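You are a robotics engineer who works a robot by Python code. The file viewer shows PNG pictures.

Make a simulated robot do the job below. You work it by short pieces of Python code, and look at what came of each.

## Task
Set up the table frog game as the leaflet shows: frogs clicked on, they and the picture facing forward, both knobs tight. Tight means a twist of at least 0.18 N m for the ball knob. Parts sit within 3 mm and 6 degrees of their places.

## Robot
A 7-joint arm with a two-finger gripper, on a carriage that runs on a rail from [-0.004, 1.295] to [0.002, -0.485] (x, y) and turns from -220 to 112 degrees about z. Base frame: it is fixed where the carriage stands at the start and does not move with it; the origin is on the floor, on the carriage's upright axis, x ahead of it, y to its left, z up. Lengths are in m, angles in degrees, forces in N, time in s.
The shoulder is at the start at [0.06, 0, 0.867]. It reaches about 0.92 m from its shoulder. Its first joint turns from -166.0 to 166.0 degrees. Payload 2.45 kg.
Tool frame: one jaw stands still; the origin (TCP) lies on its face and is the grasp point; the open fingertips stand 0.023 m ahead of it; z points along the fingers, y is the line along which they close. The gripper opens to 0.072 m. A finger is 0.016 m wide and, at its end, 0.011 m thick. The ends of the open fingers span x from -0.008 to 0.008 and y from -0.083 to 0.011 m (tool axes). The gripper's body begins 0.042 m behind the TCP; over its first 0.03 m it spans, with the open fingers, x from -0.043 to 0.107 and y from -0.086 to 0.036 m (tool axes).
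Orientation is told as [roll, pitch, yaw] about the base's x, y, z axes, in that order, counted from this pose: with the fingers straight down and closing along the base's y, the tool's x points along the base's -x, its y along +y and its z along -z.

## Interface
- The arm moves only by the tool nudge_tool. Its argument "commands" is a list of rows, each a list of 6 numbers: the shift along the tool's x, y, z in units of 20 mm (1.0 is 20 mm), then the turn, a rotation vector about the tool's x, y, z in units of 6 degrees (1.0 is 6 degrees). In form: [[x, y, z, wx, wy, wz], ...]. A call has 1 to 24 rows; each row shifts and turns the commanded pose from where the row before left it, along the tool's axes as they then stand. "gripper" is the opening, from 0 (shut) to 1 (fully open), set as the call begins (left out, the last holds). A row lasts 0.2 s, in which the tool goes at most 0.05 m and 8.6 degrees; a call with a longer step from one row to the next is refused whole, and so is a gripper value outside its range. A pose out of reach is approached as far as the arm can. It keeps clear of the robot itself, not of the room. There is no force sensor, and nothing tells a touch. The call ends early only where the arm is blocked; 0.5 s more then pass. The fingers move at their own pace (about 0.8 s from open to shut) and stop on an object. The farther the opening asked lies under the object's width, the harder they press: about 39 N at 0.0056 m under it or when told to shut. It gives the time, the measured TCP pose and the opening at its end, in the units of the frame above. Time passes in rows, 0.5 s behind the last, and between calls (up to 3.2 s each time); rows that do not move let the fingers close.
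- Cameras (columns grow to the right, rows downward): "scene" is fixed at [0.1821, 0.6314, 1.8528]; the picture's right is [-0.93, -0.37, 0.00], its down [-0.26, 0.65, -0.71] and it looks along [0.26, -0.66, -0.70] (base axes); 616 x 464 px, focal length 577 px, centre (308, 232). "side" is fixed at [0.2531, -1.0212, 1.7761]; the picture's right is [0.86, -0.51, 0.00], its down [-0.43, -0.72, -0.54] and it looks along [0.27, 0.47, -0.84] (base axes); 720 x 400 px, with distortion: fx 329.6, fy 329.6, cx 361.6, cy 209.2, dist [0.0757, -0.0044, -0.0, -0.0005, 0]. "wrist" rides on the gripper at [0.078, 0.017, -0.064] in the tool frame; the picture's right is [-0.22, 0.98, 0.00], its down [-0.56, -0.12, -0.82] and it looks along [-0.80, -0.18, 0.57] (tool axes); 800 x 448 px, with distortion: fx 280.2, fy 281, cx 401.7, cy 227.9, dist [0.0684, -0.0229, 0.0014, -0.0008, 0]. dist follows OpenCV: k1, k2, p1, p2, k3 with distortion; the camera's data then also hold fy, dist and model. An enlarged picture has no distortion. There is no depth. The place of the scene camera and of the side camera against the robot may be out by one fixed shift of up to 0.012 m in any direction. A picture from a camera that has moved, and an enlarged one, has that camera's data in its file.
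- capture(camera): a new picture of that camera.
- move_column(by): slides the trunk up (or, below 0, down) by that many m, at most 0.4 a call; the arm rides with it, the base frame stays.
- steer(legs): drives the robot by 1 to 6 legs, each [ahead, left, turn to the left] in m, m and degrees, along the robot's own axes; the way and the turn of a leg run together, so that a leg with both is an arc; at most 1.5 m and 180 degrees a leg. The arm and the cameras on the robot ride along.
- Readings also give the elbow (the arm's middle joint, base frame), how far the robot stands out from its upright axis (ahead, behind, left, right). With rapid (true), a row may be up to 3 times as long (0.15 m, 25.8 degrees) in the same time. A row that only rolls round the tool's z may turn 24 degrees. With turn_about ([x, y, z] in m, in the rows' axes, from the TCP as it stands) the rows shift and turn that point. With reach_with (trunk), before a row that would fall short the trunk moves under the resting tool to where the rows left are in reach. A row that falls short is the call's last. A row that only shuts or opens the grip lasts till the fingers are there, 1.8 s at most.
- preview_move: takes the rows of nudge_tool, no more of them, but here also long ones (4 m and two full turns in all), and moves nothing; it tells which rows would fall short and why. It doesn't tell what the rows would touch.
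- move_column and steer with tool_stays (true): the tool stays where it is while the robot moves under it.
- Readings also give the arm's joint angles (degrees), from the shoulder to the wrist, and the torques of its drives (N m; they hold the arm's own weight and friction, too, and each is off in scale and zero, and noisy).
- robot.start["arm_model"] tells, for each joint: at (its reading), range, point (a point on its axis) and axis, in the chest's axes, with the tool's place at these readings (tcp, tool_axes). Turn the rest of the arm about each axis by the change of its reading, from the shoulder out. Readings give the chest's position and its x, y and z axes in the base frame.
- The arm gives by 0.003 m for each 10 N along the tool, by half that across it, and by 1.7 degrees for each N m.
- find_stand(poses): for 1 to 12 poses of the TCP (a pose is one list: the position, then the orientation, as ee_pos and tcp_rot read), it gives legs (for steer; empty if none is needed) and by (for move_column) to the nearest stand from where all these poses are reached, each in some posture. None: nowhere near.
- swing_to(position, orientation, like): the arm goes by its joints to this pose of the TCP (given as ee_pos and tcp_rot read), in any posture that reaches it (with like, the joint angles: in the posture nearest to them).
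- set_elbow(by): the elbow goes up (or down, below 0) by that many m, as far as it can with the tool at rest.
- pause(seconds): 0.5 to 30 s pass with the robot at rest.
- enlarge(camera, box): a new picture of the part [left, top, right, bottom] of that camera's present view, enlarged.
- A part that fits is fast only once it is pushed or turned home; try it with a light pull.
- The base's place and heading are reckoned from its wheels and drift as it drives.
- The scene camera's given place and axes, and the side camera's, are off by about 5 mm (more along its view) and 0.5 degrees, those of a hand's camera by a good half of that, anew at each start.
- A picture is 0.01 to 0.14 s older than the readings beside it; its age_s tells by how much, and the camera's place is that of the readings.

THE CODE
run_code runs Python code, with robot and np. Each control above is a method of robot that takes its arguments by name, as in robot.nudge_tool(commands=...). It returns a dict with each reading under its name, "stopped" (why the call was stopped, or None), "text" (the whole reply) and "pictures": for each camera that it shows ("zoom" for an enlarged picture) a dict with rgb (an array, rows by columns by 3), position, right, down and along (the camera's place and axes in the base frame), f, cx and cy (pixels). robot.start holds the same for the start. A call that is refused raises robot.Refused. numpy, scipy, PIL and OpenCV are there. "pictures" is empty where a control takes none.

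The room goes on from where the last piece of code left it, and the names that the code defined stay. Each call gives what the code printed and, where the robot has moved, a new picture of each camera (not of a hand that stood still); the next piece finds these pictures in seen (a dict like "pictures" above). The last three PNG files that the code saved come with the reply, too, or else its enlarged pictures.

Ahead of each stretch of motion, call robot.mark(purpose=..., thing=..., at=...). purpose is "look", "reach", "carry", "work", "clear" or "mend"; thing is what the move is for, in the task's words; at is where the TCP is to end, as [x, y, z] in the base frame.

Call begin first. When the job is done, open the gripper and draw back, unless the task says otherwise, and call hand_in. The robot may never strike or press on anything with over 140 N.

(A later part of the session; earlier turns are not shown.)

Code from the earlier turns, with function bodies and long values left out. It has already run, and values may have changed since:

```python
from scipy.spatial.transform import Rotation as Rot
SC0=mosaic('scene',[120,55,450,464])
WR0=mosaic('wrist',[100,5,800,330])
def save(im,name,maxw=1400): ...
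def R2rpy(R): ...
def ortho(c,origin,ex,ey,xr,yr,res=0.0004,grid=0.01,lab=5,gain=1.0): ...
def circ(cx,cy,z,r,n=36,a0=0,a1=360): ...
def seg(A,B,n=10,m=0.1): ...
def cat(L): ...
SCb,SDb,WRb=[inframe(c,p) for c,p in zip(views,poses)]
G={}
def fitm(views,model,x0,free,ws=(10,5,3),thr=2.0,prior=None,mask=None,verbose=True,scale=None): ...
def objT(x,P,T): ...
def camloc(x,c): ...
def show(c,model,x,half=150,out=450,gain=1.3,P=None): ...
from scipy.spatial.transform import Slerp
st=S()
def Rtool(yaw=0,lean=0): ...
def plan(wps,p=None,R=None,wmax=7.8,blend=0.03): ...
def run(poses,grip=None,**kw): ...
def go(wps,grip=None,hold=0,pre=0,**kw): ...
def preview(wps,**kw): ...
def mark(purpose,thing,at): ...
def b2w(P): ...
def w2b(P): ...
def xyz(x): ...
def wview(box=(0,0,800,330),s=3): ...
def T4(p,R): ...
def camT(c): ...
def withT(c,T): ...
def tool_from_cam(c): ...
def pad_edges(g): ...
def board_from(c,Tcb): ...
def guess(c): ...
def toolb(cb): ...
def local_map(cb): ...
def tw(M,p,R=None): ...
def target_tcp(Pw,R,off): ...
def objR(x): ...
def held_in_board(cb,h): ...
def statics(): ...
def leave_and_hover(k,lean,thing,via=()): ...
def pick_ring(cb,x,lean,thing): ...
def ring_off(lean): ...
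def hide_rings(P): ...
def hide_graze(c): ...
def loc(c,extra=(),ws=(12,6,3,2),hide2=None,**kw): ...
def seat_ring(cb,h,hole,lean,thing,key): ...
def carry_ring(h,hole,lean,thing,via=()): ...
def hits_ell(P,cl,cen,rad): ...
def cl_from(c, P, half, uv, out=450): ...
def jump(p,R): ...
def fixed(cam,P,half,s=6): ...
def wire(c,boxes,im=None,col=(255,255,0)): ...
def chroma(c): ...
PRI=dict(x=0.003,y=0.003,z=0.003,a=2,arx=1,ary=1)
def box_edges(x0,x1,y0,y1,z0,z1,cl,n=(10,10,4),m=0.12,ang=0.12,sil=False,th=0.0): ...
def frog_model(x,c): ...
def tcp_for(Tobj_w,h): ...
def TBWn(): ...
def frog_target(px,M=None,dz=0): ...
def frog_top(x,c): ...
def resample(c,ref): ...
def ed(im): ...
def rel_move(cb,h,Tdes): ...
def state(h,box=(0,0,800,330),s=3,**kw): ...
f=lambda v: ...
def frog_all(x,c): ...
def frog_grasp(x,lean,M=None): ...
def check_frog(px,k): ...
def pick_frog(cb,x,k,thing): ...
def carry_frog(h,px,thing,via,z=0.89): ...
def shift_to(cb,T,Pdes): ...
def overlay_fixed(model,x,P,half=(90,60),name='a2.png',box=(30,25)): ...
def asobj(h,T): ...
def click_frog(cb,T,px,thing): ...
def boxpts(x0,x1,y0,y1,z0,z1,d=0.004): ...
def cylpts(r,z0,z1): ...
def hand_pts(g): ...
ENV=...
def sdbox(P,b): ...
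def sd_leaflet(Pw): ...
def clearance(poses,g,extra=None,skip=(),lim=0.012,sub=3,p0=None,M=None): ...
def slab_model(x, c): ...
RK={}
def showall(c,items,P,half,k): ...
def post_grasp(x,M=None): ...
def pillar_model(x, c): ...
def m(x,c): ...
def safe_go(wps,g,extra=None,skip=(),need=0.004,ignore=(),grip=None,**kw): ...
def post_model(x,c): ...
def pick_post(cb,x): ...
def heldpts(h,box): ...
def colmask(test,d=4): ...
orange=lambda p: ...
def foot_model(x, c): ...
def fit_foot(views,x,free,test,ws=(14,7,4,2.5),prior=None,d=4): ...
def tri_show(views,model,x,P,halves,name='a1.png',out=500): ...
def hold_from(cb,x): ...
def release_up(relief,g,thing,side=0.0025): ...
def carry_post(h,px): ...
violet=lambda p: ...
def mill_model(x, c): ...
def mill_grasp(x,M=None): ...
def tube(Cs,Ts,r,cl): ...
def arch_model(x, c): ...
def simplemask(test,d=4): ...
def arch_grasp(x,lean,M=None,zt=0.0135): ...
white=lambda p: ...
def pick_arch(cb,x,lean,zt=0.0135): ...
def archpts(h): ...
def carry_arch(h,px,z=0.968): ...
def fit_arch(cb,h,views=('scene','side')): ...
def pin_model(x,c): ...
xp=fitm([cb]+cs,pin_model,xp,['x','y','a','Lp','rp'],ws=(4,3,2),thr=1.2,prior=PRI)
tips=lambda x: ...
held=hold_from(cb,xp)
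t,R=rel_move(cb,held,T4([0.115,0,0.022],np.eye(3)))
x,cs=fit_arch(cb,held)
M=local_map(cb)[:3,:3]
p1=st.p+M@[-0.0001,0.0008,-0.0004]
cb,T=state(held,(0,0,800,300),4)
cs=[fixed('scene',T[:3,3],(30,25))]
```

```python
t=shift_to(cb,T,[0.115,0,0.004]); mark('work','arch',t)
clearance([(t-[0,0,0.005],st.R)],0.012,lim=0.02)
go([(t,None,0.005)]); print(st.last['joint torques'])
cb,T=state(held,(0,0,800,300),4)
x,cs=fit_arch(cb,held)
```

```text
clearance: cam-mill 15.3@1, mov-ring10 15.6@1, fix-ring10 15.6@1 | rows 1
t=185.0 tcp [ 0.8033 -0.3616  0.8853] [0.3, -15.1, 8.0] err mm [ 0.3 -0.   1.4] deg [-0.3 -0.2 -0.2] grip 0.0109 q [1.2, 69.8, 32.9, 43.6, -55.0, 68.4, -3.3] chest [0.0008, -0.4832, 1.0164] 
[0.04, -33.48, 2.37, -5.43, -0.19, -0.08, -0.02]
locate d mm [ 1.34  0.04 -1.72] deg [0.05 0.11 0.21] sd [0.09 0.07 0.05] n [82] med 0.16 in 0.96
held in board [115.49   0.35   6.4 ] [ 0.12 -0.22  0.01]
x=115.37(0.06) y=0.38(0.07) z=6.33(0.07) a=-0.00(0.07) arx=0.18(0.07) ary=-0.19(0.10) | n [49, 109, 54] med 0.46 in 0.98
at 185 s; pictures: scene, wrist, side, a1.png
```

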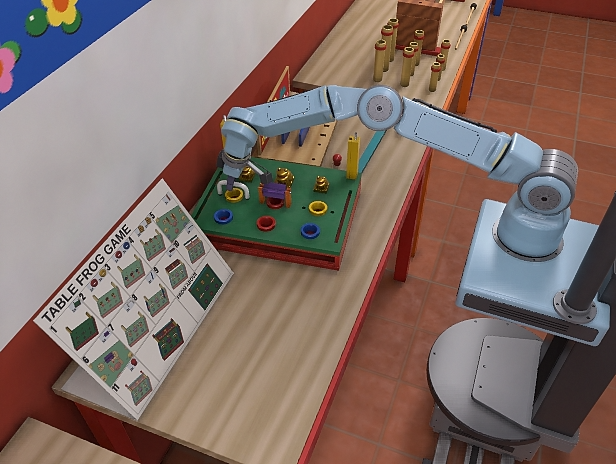

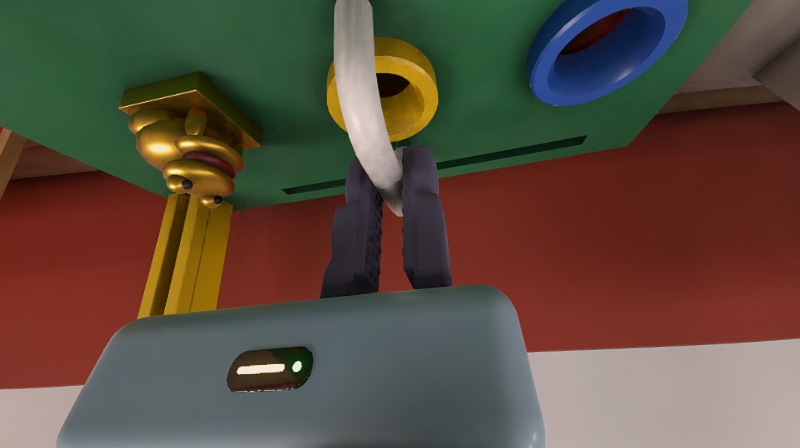

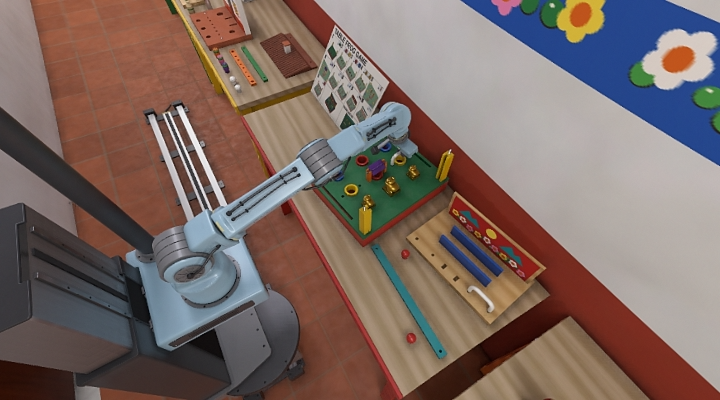

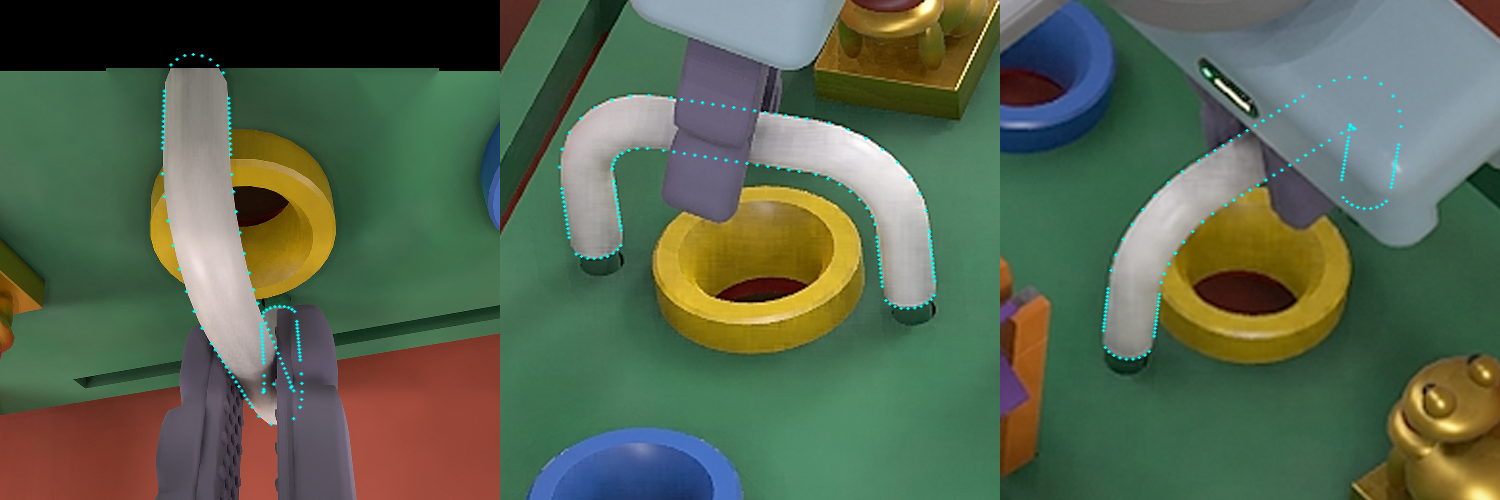

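```python
t=shift_to(cb,T,[0.1151,0.0001,0.0024]); go([(t,None,0.002)]); print(st.last['joint torques'])
cb,T=state(held,(0,0,800,300),4)
x,cs=fit_arch(cb,held)
# leaflet: finished picture, from the mosaic taken over the second ring and the start
Pl=b2w(G['leafletFoot'])
up=np.array([0.149,0,0.259]); up/=np.linalg.norm(up)
Wl=withT(WR0,TBWn()@camT(WRb)); Sl=withT(SC0,TBWn()@camT(SCb))
save(np.hstack([ortho(v,[0.7135,0,0.76],[0,-1,0],up,(-0.14,0.03),(0.005,0.1),0.0002,0,gain=1.3) for v in (Wl,Sl)]),'a2.png',1700)
```

```text
t=186.0 tcp [ 0.8029 -0.3616  0.8852] [0.0, -15.4, 7.9] err mm [0.3 0.3 5.3] deg [ 0.  -0.5 -0.1] grip 0.0109 q [1.2, 69.6, 32.7, 44.2, -55.0, 67.7, -2.5] chest [0.001, -0.4821, 1.0162] 
[-0.17, -24.98, 1.22, -3.52, 0.06, 0.58, 0.05]
locate d mm [ 1.29  0.05 -0.44] deg [0.23 0.21 0.17] sd [0.06 0.06 0.04] n [79] med 0.11 in 1.00
held in board [115.3   -0.2    6.39] [ 0.   -0.46 -0.07]
x=114.99(0.07) y=-0.04(0.07) z=6.24(0.08) a=0.12(0.09) arx=0.18(0.10) ary=-0.46(0.12) | n [47, 109, 54] med 0.55 in 0.98
at 186 s; pictures: scene, wrist, side, a1.png, a2.png
```

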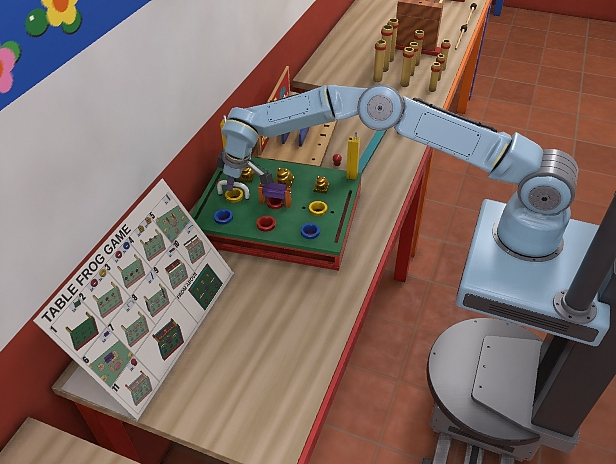

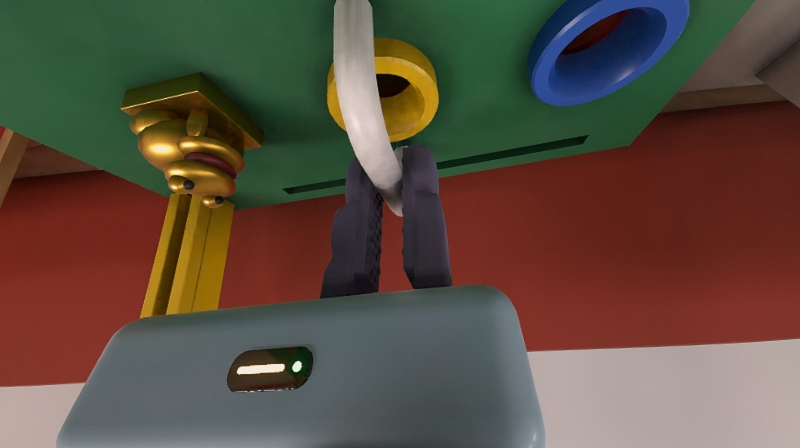

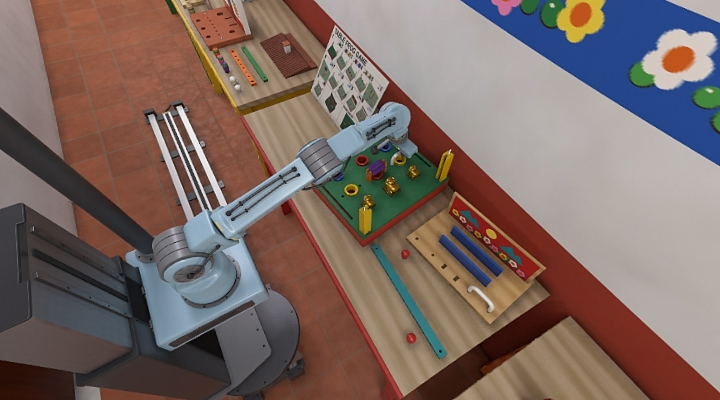

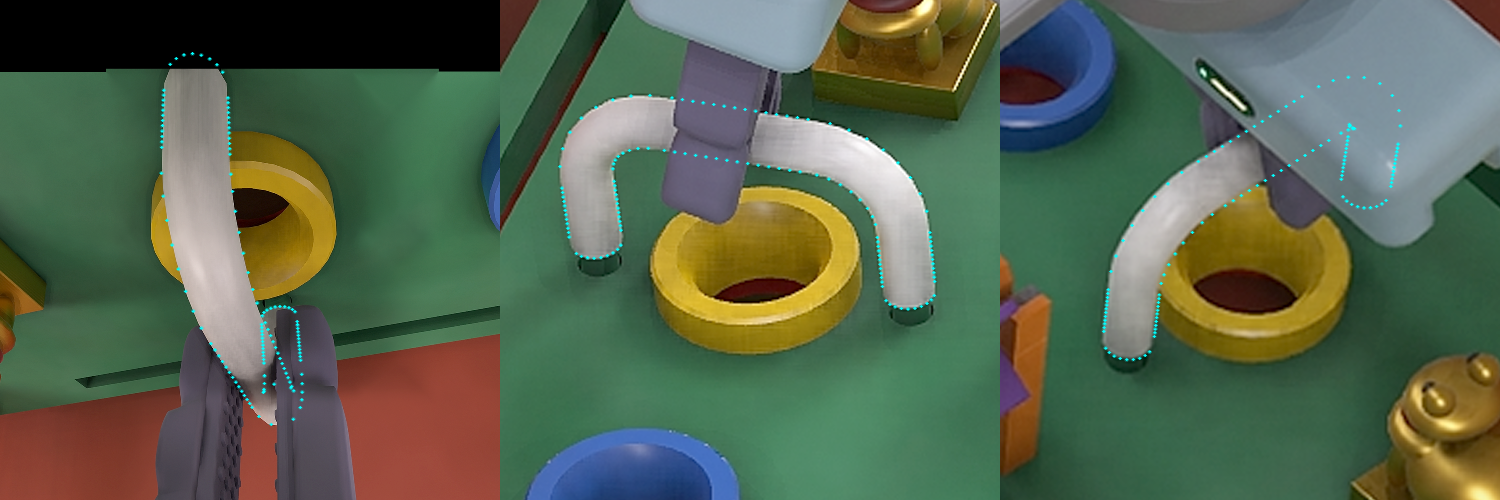

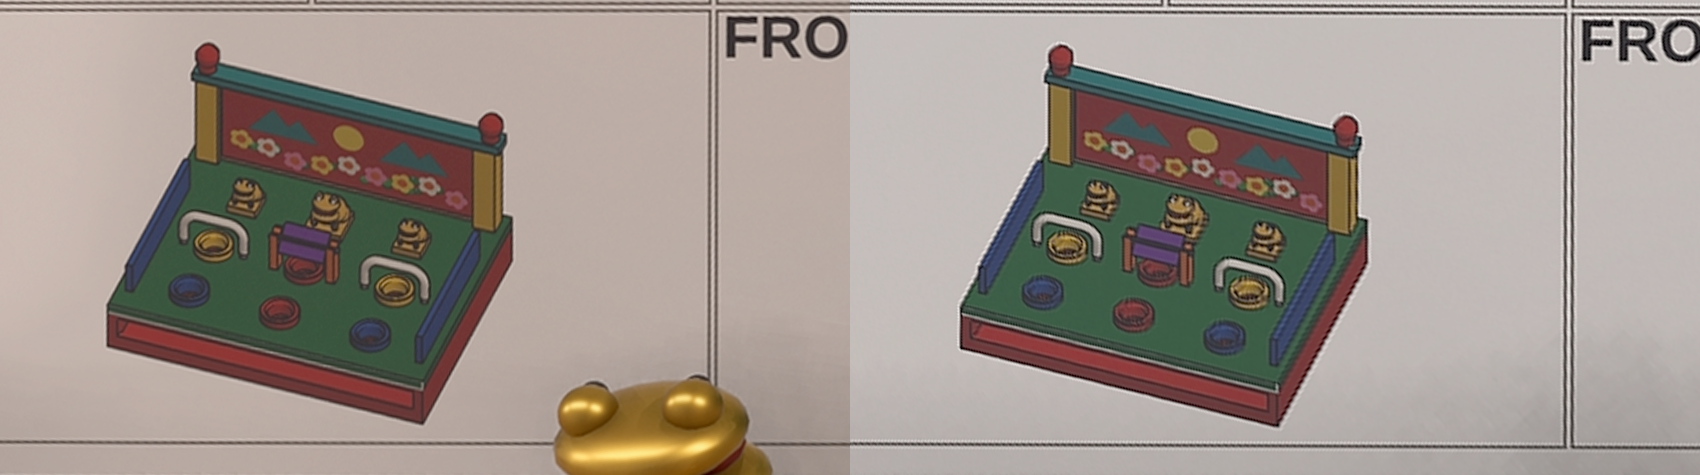

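```python
print(ENV)
print(st.p, R2rpy(st.R))
print({k:v for k,v in st.last.items() if k not in ('pictures','text')})
```

```text
{'pillarR': (-0.19, -0.162, -0.168, -0.142, 0, 0.125), 'pillarL': (0.162, 0.19, -0.168, -0.142, 0, 0.125), 'studR': (-0.184, -0.176, -0.159, -0.151, 0.13, 0.147), 'studL': (0.176, 0.184, -0.159, -0.151, 0.13, 0.147), 'board': (-0.2, 0.2, -0.175, 0.135, -0.07, 0), 'table': (-0.5, 0.5, -0.7, 0.7, -0.1, -0.07), 'frog1': (0.087, 0.123, -0.103, -0.066, 0, 0.047), 'frog2': (-0.0235, 0.0235, -0.1085, -0.06, 0, 0.058), 'rack': (-0.067, 0.139, -0.601, -0.241, -0.07, -0.0515), 'picture': (0.117, 0.13, -0.592, -0.252, -0.052, 0.0615), 'wall1': (0.0645, 0.0735, -0.523, -0.322, -0.052, -0.0075), 'wall2': (0.009, 0.0185, -0.522, -0.321, -0.052, -0.0075), 'ring-10': (-0.139, -0.091, -0.024, 0.024, 0, 0.01), 'ring-11': (-0.139, -0.091, 0.061000000000000006, 0.10900000000000001, 0, 0.01), 'ring00': (-0.024, 0.024, -0.024, 0.024, 0, 0.01), 'ring01': (-0.024, 0.024, 0.061000000000000006, 0.10900000000000001, 0, 0.01), 'ring10': (0.091, 0.139, -0.024, 0.024, 0, 0.01), 'ring11': (0.091, 0.139, 0.061000000000000006, 0.10900000000000001, 0, 0.01), 'frog3': (-0.123, -0.087, -0.103, -0.066, 0, 0.047), 'arch2': (-0.048, -0.0355, -0.581, -0.492, -0.052, 0.004), 'knob2': (-0.123, -0.095, -0.3, -0.272, -0.07, -0.034), 'knob1': (-0.289, -0.261, -0.504, -0.476, -0.07, -0.034), 'postL': (0.031, 0.041, -0.009, 0.009, 0, 0.054), 'postR': (-0.041, -0.031, -0.009, 0.009, 0, 0.054), 'mill': (-0.029, 0.029, -0.019, 0.019, 0.025, 0.064), 'axle': (-0.044, 0.044, -0.003, 0.003, 0.041, 0.048)}
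[ 0.8026 -0.3619  0.8799] [  0.0723 -14.9225   7.797 ]
{'stopped': None, 'clock': 186.0, 'ee_pos': [0.8029, -0.3616, 0.8852], 'tcp_rot': [0.0, -15.4, 7.9], 'grip_width': 0.0109, 'joint angles': [1.2, 69.6, 32.7, 44.2, -55.0, 67.7, -2.5], 'joint torques': [-0.17, -24.98, 1.22, -3.52, 0.06, 0.58, 0.05], 'elbow': [0.4523, -0.4693, 1.1274], "joints allow a turn about the tool's z of": [210.0, -170.0], 'trunk travel left (down, up)': [-0.499, 0.091], 'robot x, y, heading': [0.003, -0.484, -0.0], 'stands out': [0.833, 0.228, 1.988, 0.218], 'chest position': [0.001, -0.4821, 1.0162], 'chest axes': [[1.0, 0.0008, 0.0007], [-0.0008, 1.0, 0.0], [-0.0007, 0.0, 1.0]]}
at 186 s; pictures: none, as the robot has not moved
```

```python
ENV['archL']=(0.071,0.159,-0.006,0.006,0,0.052)
def wristd(p,R,sh=None):
    sh=np.array([0.06+st.last['robot x, y, heading'][0],st.last['robot x, y, heading'][1],st.last['chest position'][2]]) if sh is None else np.array(sh)
    return np.linalg.norm(p-0.1816*R[:,2]-sh)
x=RK['arch2']
for lean in (-30,-35,-40,-45):
  for zt in (0.0135,0.017):
    g,R=arch_grasp(x,lean,zt=zt); print(lean,zt,g,R2rpy(R),'wrist %.4f'%wristd(g,R),'hover %.4f'%wristd(g+[0,0,0.04],R))
    clearance([(g,R)],0.026,skip=('arch2',),p0=(g+[0,0,0.03],R),lim=0.02)
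    Rg=Rtool(0,lean).T; o=np.array([0,-0.0068,zt])+Rg@[0,0,-x['H']]; hh=dict(x,x=o[0],y=o[1],z=o[2],a=0,Rb=Rg)
    t,Rt=tcp_for(TBWn()@T4([-0.115,0,0.0063-0.004],np.eye(3)),hh); print('   place',t,R2rpy(Rt))
    clearance([(t,Rt)],0.026,p0=(t+[0,0,0.03],Rt),lim=0.02)
```

```text
-30 0.0135 [ 0.7187 -0.9142  0.8386] [ 0.   30.   97.93] wrist 0.7279 hover 0.7279
clearance: all > 20 mm | rows 1
   place [ 0.5834 -0.3918  0.8826] [-0.   30.    8.33]
clearance: fix-ring-10 19.7@1, mov-ring-10 19.7@1 | rows 1
-30 0.017 [ 0.7185 -0.9124  0.8417] [ 0.   30.   97.93] wrist 0.7268 hover 0.7270
clearance: all > 20 mm | rows 1
   place [ 0.5851 -0.3915  0.8856] [-0.   30.    8.33]
clearance: all > 20 mm | rows 1
-35 0.0135 [ 0.7186 -0.9132  0.838 ] [ 0.   35.   97.93] wrist 0.7199 hover 0.7194
clearance: all > 20 mm | rows 1
   place [ 0.5844 -0.3916  0.882 ] [ 0.   35.    8.33]
clearance: box-postR 14.1@1, box-mill 14.8@1, fix-ring-10 19.5@1, mov-ring-10 19.5@1, box-axle 19.6@1 | rows 1
-35 0.017 [ 0.7183 -0.9112  0.8409] [ 0.   35.   97.93] wrist 0.7187 hover 0.7183
clearance: all > 20 mm | rows 1
   place [ 0.5864 -0.3913  0.8848] [ 0.   35.    8.33]
clearance: box-mill 14.9@1, box-postR 16.5@1 | rows 1
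-40 0.0135 [ 0.7184 -0.9123  0.8373] [ 0.   40.   97.93] wrist 0.7128 hover 0.7117
clearance: all > 20 mm | rows 1
   place [ 0.5853 -0.3915  0.8812] [-0.   40.    8.33]
clearance: box-postR 7.5@1, box-mill 8.9@1, box-axle 13.4@1, fix-ring-10 19.5@1, mov-ring-10 19.5@1 | rows 1
-40 0.017 [ 0.7181 -0.91    0.84  ] [ 0.   40.   97.93] wrist 0.7114 hover 0.7104
clearance: all > 20 mm | rows 1
   place [ 0.5875 -0.3911  0.8839] [-0.   40.    8.33]
clearance: box-mill 8.8@1, box-postR 10.1@1, box-axle 16.1@1 | rows 1
-45 0.0135 [ 0.7183 -0.9114  0.8365] [ 0.   45.   97.93] wrist 0.7066 hover 0.7048
clearance: all > 20 mm | rows 1
   place [ 0.5862 -0.3913  0.8804] [ 0.   45.    8.33]
clearance: box-postR 1.0@1, box-mill 2.7@1, box-axle 7.0@1, collar-mill 13.7@1, fix-ring-10 19.5@1, mov-ring-10 19.5@1 | rows 1
-45 0.017 [ 0.718 -0.909  0.839] [ 0.   45.   97.93] wrist 0.7051 hover 0.7035
clearance: all > 20 mm | rows 1
   place [ 0.5886 -0.391   0.8829] [ 0.   45.    8.33]
clearance: box-mill 2.9@1, box-postR 3.5@1, box-axle 9.5@1, collar-mill 16.2@1 | rows 1
at 186 s; pictures: none, as the robot has not moved
```

```python
release_up(0.0055,0.026,'arch')
x=RK['arch2']; g,R=arch_grasp(x,-33,zt=0.016); mark('reach','arch',g)
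Rm=Slerp([0,1],Rot.from_matrix([st.R,R]))([0.45])[0].as_matrix()
p1=st.p+0.0025*st.R[:,1]
wps=[(p1,None,0.004,0.001),(p1+[0,0,0.03],None,0.015),(p1+[-0.02,-0.02,0.075],None),(np.r_[b2w([0.0,-0.2,0])[:2],0.97],Rm),(g+[-0.006,0.04,0.085],R),(g+[0,0,0.04],R,0.03)]
ps=plan(wps,blend=0.025); clearance(ps,0.026,skip=('archL',)); preview(wps,blend=0.025)
```

```text
t=186.5 tcp [ 0.8036 -0.363   0.8859] [-0.1, -15.3, 7.8] err mm [ 1.  -1.1  0.5] deg [ 0.2 -0.4 -0. ] grip 0.0109 q [1.2, 69.4, 32.6, 44.4, -54.9, 67.8, -2.4] chest [0.0014, -0.4821, 1.0158] 
t=187.1 tcp [ 0.8042 -0.3615  0.8851] [0.0, -15.3, 7.7] err mm [ 1.6  0.4 -0.3] deg [ 0.1 -0.4  0.1] grip 0.0255 q [1.3, 69.5, 32.6, 44.5, -54.8, 67.6, -2.3] chest [0.0008, -0.4823, 1.0162] 
clearance: all > 12 mm | rows 20
20 rows: every row is in reach
at 187 s; pictures: scene, wrist, side
```

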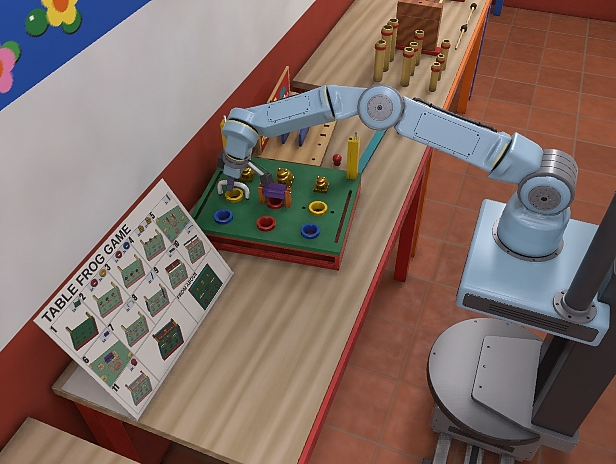

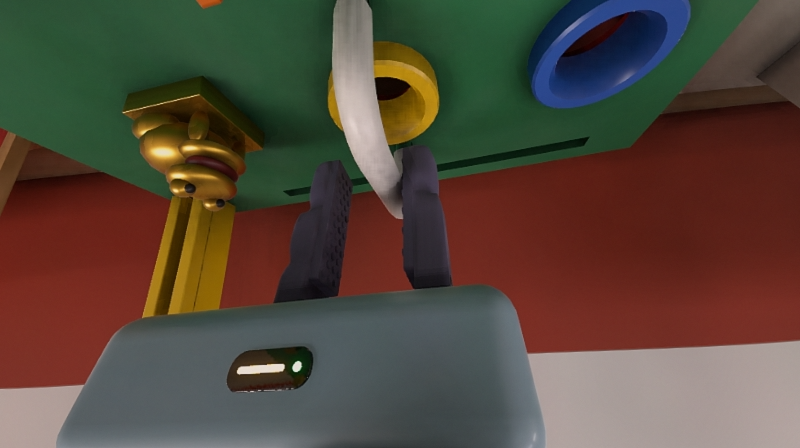

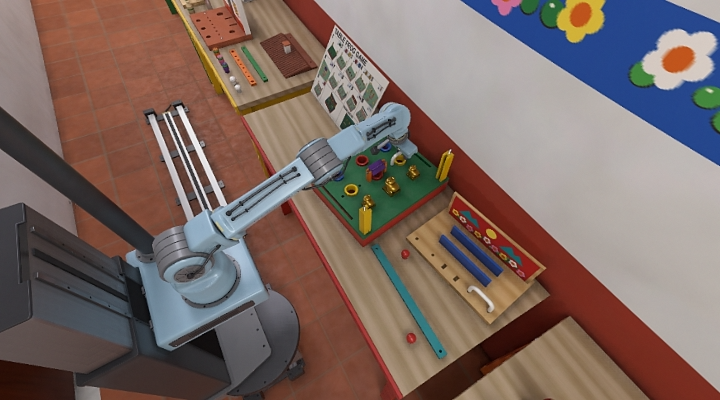

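```python
run(ps)
VA2=wview((0,0,800,330),3); save(VA2['rgb'][::2,::2].copy(),'a.png')
```

```text
t=191.6 tcp [ 0.7201 -0.9128  0.8805] [-0.1, 33.2, 98.1] err mm [ 1.7 -0.6  0.1] deg [ 0.2  0.2 -0.1] grip 0.0255 q [32.8, 76.4, 24.4, 30.1, -77.8, 74.0, -127.5] chest [0.001, -0.4817, 1.0144] 
at 192 s; pictures: scene, wrist, side, a.png
```

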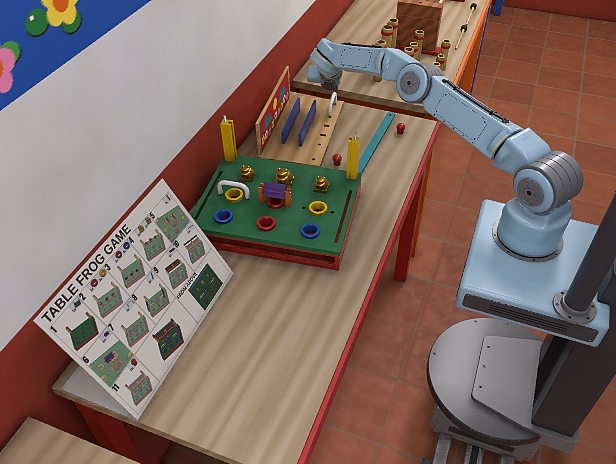

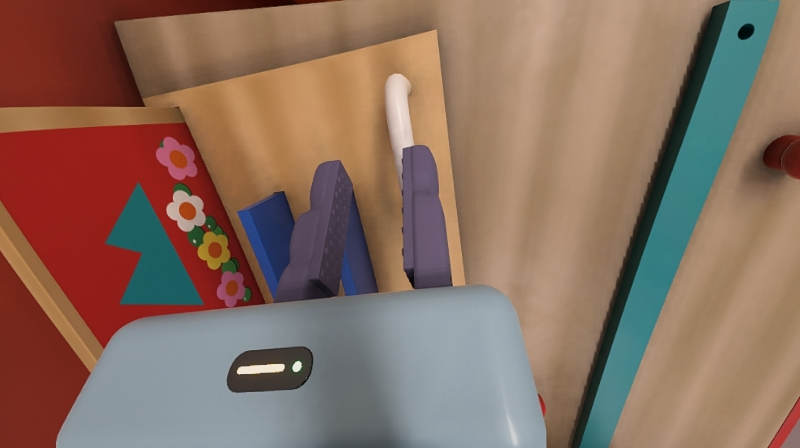

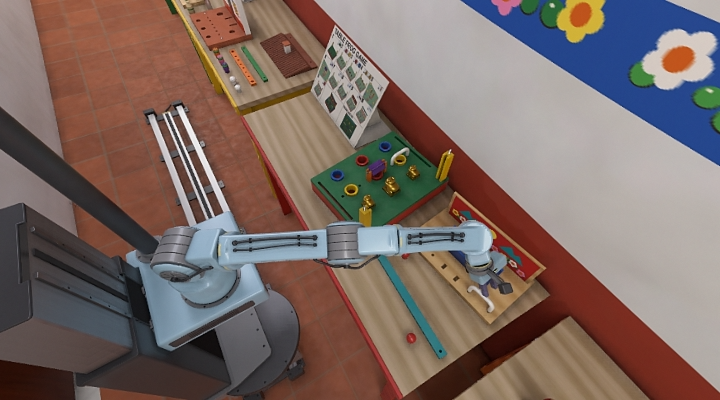

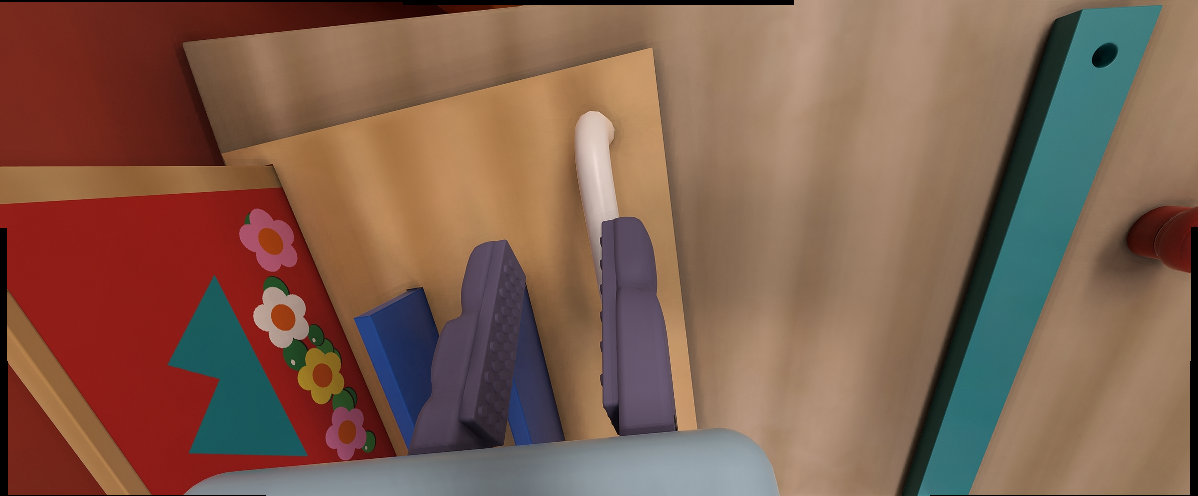

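```python
cb=withT(VA2,guess(VA2)); VA2b=cb
x=dict(RK['arch2'])
x2=fitm([chroma(cb)],arch_model,x,['x','y'],ws=(25,12,6,3),mask=simplemask(white,4),prior=PRI)
x3=fitm([chroma(cb)],arch_model,x2,['x','y','z','a'],ws=(6,3),mask=simplemask(white,4),prior=PRI)
save(np.hstack([show(cb,arch_model,xx,(300,400),700,P=xyz(x)+[0,-0.02,0.02]) for xx in (x,x2,x3)]),'a.png',1600)
print(PRI)
```

```text
x=-43.29(0.02) y=-537.03(0.05) | n [45] med 0.33 in 0.93
x=-43.10(0.05) y=-537.37(0.05) z=-43.37(0.29) a=89.78(0.04) | n [46] med 0.09 in 1.00
{'x': 0.003, 'y': 0.003, 'z': 0.003, 'a': 2, 'arx': 1, 'ary': 1}
at 192 s; pictures: a.png
```

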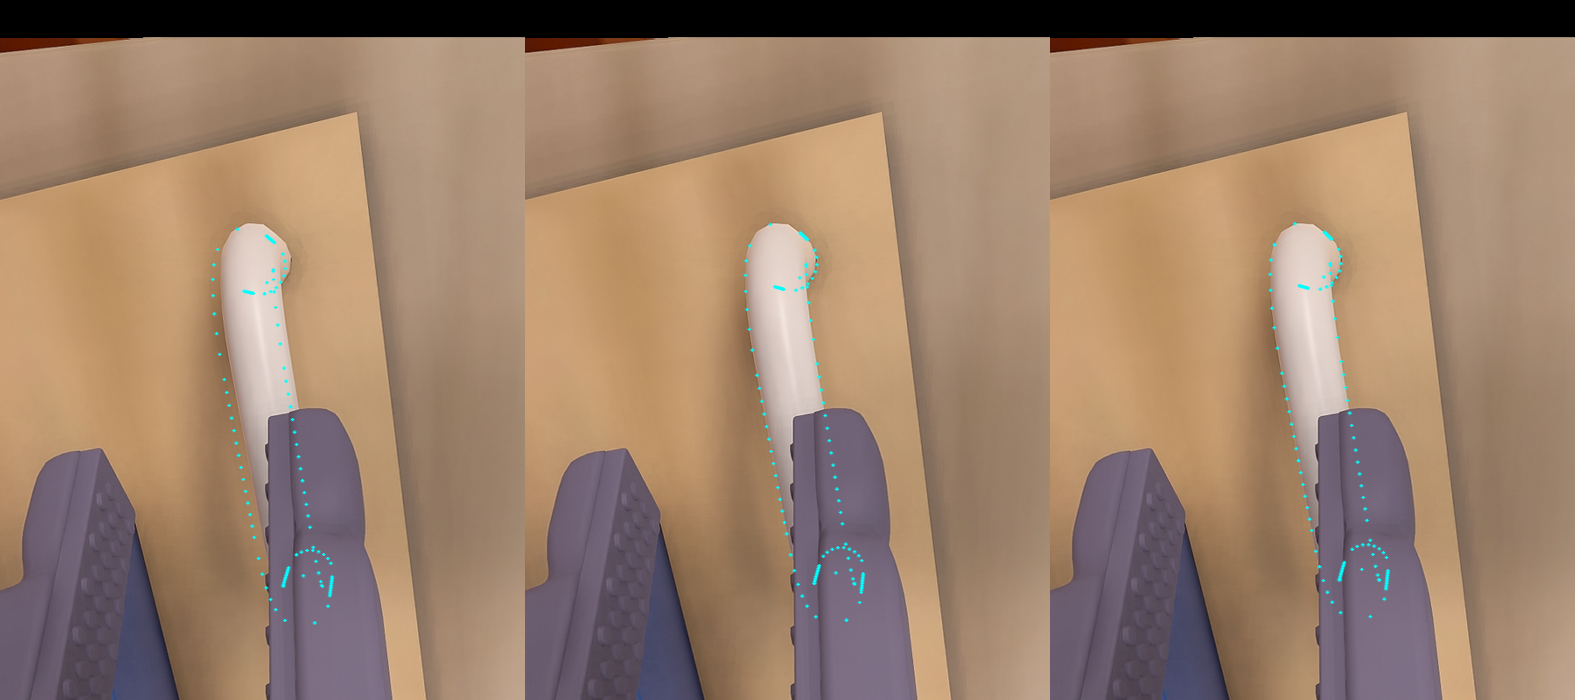

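```python
xa=dict(x3,z=-0.0427)
h=pick_arch(cb,xa,-33,zt=0.016)
```

```text
t=192.9 tcp [ 0.7159 -0.9129  0.8393] [-0.1, 33.2, 98.1] err mm [ 0.7 -0.5  0.9] deg [ 0.2  0.2 -0.2] grip 0.0255 q [33.2, 78.6, 23.7, 32.7, -77.8, 69.5, -122.5] chest [0.0012, -0.4818, 1.0143] 
t=193.7 tcp [ 0.7173 -0.9127  0.8385] [0.0, 33.2, 97.7] err mm [ 0.7 -0.5  0.1] deg [-0.1  0.2  0.1] grip 0.0105 q [32.9, 79.1, 23.6, 31.4, -77.7, 70.3, -123.1] chest [0.0011, -0.4818, 1.0143] 
x=-21.20(0.08) y=-7.10(0.05) z=49.33(0.17) arx=-0.40(0.07) | n [34] med 0.27 in 0.82
[-0.0216 -0.0068  0.0492]
at 194 s; pictures: scene, wrist, side, a2.png
```

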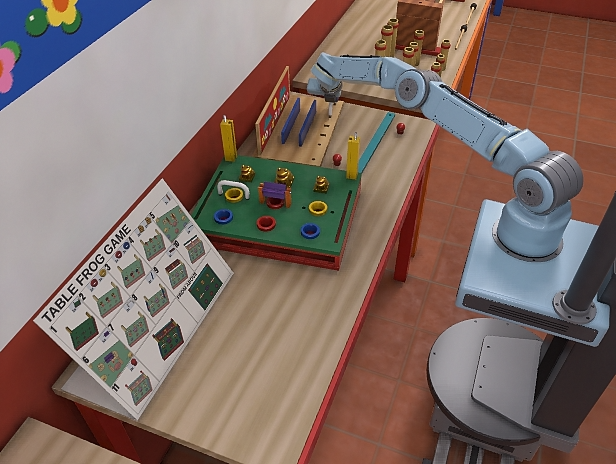

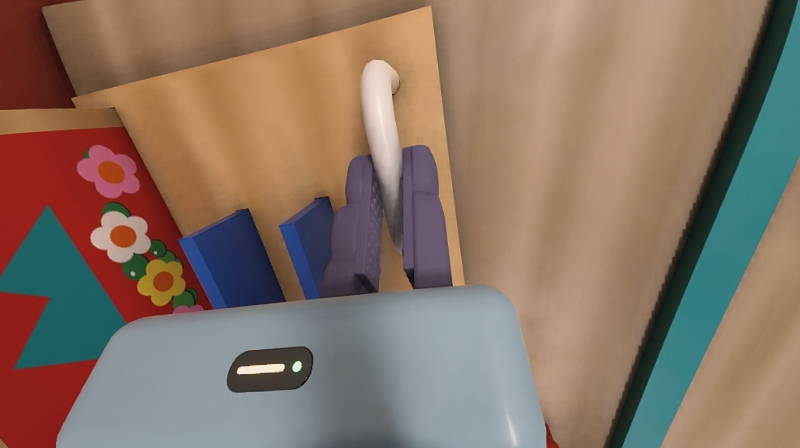

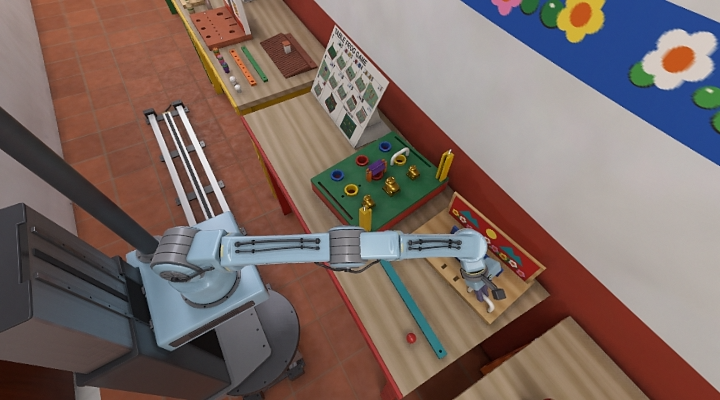

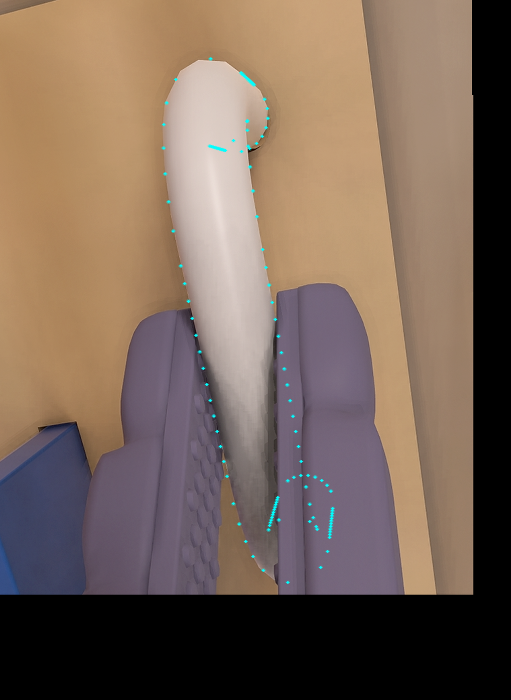

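```python
VA3=wview((0,0,800,330),3); VA3b=withT(VA3,guess(VA3))
ENV.pop('arch2')
px=-0.115
t,R=tcp_for(TBWn()@T4([px,0,0.0],np.eye(3)),h); mark('carry','arch',t+[0,0,0.0063])
Rm=Slerp([0,1],Rot.from_matrix([st.R,R]))([0.55])[0].as_matrix()
wps=[(st.p+[0,0,0.018],None,0.008,0.002),(np.r_[st.p[:2]+[0,0.005],0.89],None),(np.r_[b2w([-0.05,-0.25,0])[:2],0.985],Rm),(np.r_[t[:2]+[0.006,-0.03],0.985],R),(t+[0,0,0.032],R,0.025)]
ps=plan(wps,blend=0.03); clearance(ps,0.012,archpts(h),lim=0.02); preview(wps,blend=0.03)
```

```text
clearance: held-rack -8.8@1, held-ring-10 8.5@20, held-table 8.8@1, held-board 13.0@20 | rows 20
20 rows: every row is in reach
at 194 s; pictures: scene, wrist, side, 1134_zoom.png, 1135_zoom.png, 1136_zoom.png
```

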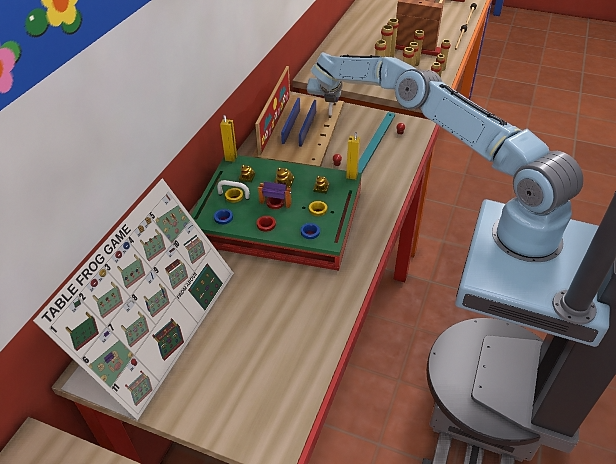

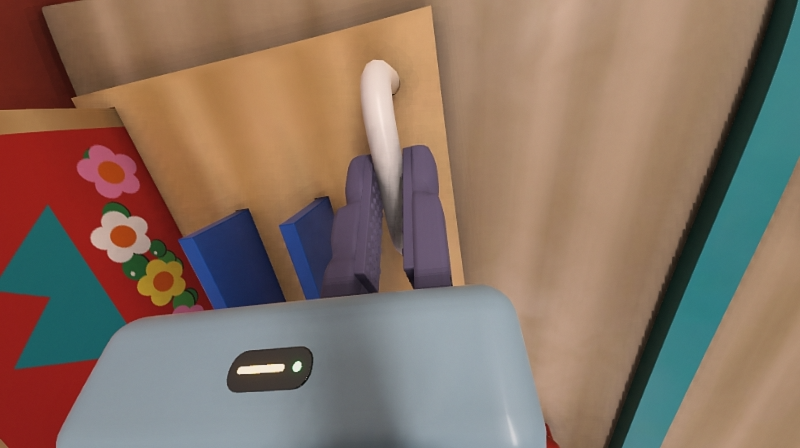

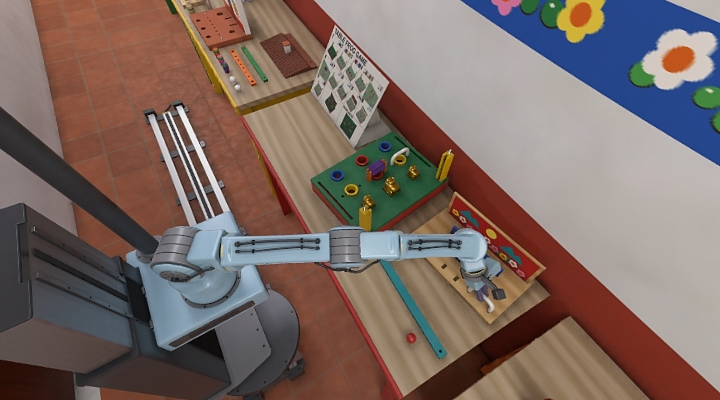

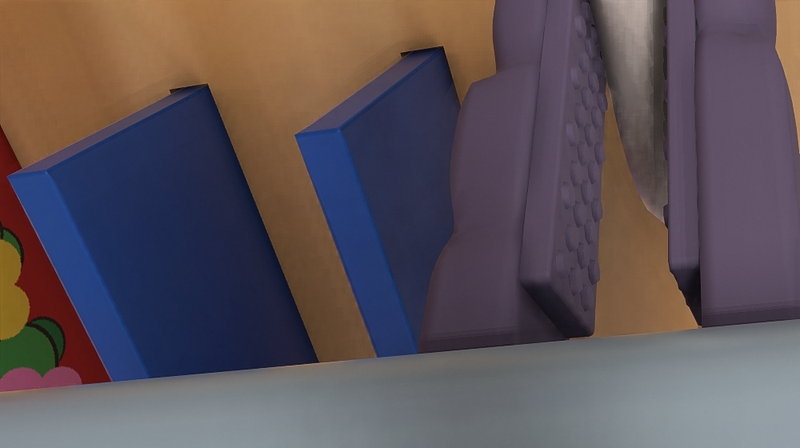

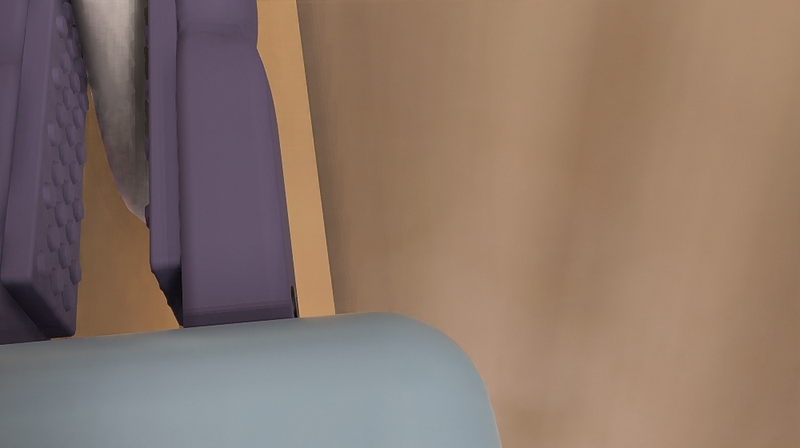

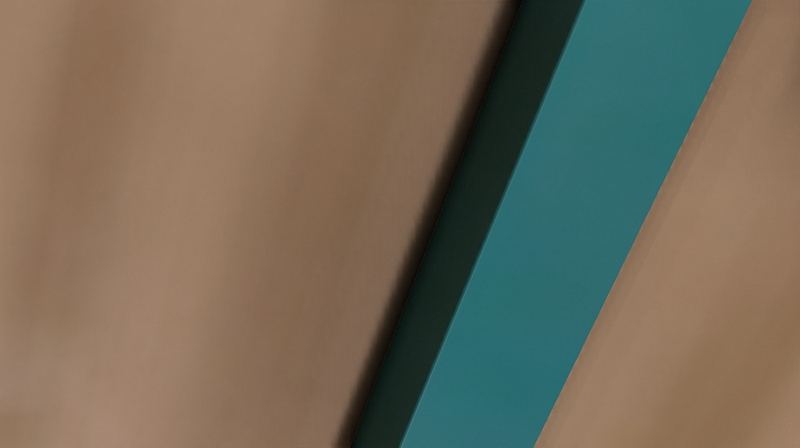

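```python
wps[-1]=(t+[0,0,0.027],R,0.025)
go(wps,blend=0.03)
cb,T=state(h)
x,cs=fit_arch(cb,h); x['Lp']=0.02; x['rp']=0.00435; print(tips(x))
```

```text
t=198.1 tcp [ 0.585  -0.3911  0.9069] [0.4, 32.8, 8.8] err mm [-0.7  0.4 -2.1] deg [ 0.2 -0.2 -0.2] grip 0.0105 q [3.3, 56.0, 24.5, 73.6, -48.5, 105.6, -19.6] chest [0.0008, -0.4821, 1.0169] 
locate d mm [ 1.56  0.93 -0.2 ] deg [-0.03 -0.05 -0.12] sd [0.11 0.04 0.02] n [87] med 0.13 in 0.94
held in board [-114.51    1.97   26.77] [-0.12 -0.1   0.19]
x=-114.18(0.03) y=2.34(0.05) z=27.89(0.07) a=0.42(0.05) arx=-0.08(0.07) ary=-0.13(0.12) | n [42, 95, 79] med 0.37 in 0.99
[[-152.138     2.0308    7.8056]
 [ -76.1403    2.5905    7.9769]]
at 198 s; pictures: scene, wrist, side, a1.png
```

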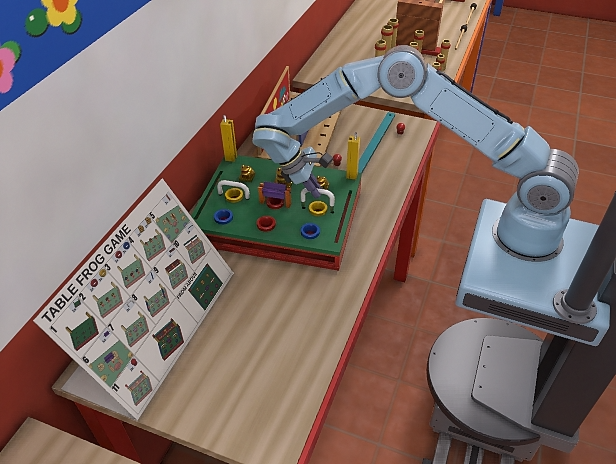

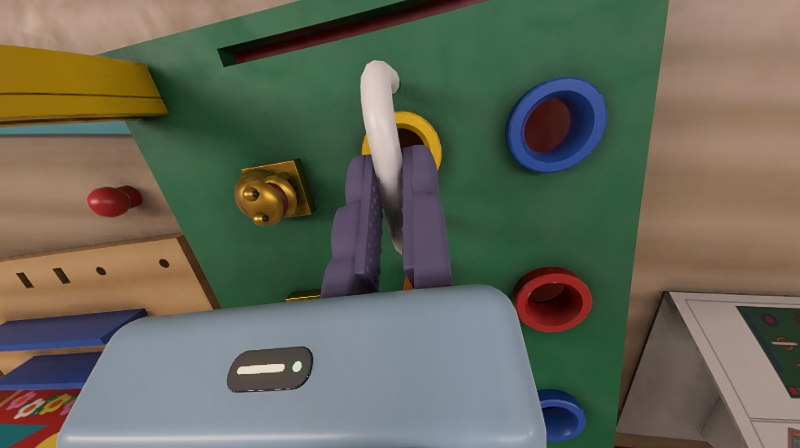

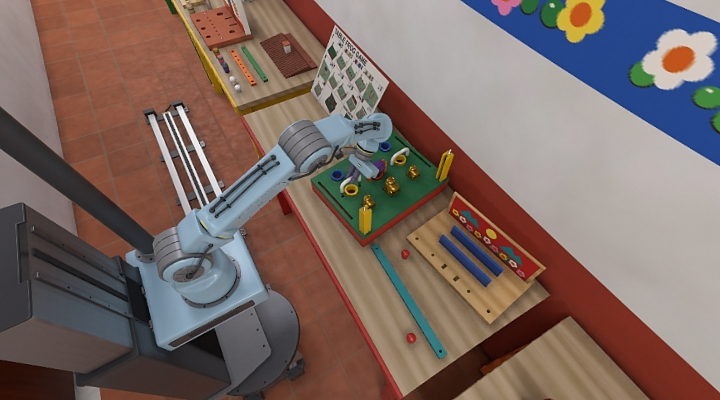

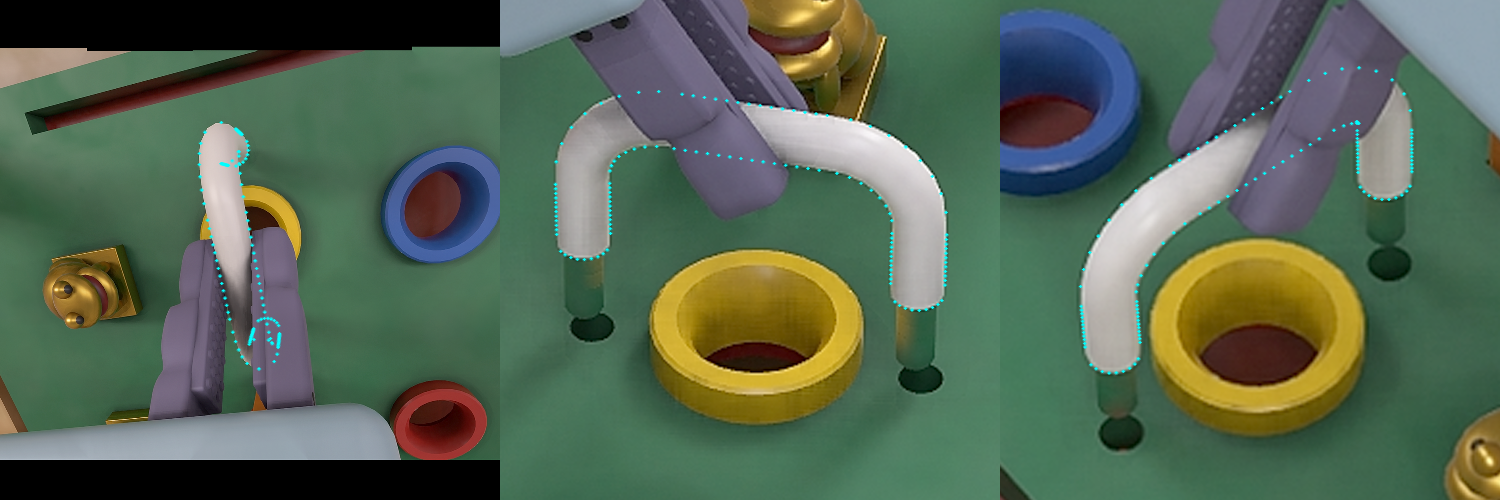

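```python
h=hold_from(cb,x)
t1,R1=rel_move(cb,h,T4([-0.115,0,0.022],np.eye(3)))
run([(t1,R1)])
cb,T=state(h)
x,cs=fit_arch(cb,h); x['Lp']=0.02; x['rp']=0.00435; print(tips(x))
```

```text
t=198.7 tcp [ 0.5856 -0.3935  0.9029] [0.5, 32.9, 8.2] err mm [ 0.2  0.5 -0.2] deg [ 0.1 -0.2  0. ] grip 0.0105 q [3.6, 56.3, 24.3, 73.9, -48.0, 104.7, -19.0] chest [0.0008, -0.4822, 1.0169] 
locate d mm [ 2.16  0.33 -1.88] deg [-0.08 -0.02  0.05] sd [0.05 0.04 0.01] n [89] med 0.12 in 0.96
held in board [-114.65   -0.99   22.78] [ 0.08 -0.14 -0.17]
x=-114.62(0.03) y=-0.83(0.05) z=22.64(0.06) a=-0.04(0.05) arx=0.28(0.07) ary=-0.18(0.11) | n [40, 97, 82] med 0.35 in 0.95
[[-152.5575   -0.7073    2.5196]
 [ -76.5579   -0.7578    2.7628]]
at 199 s; pictures: scene, wrist, side, a1.png
```

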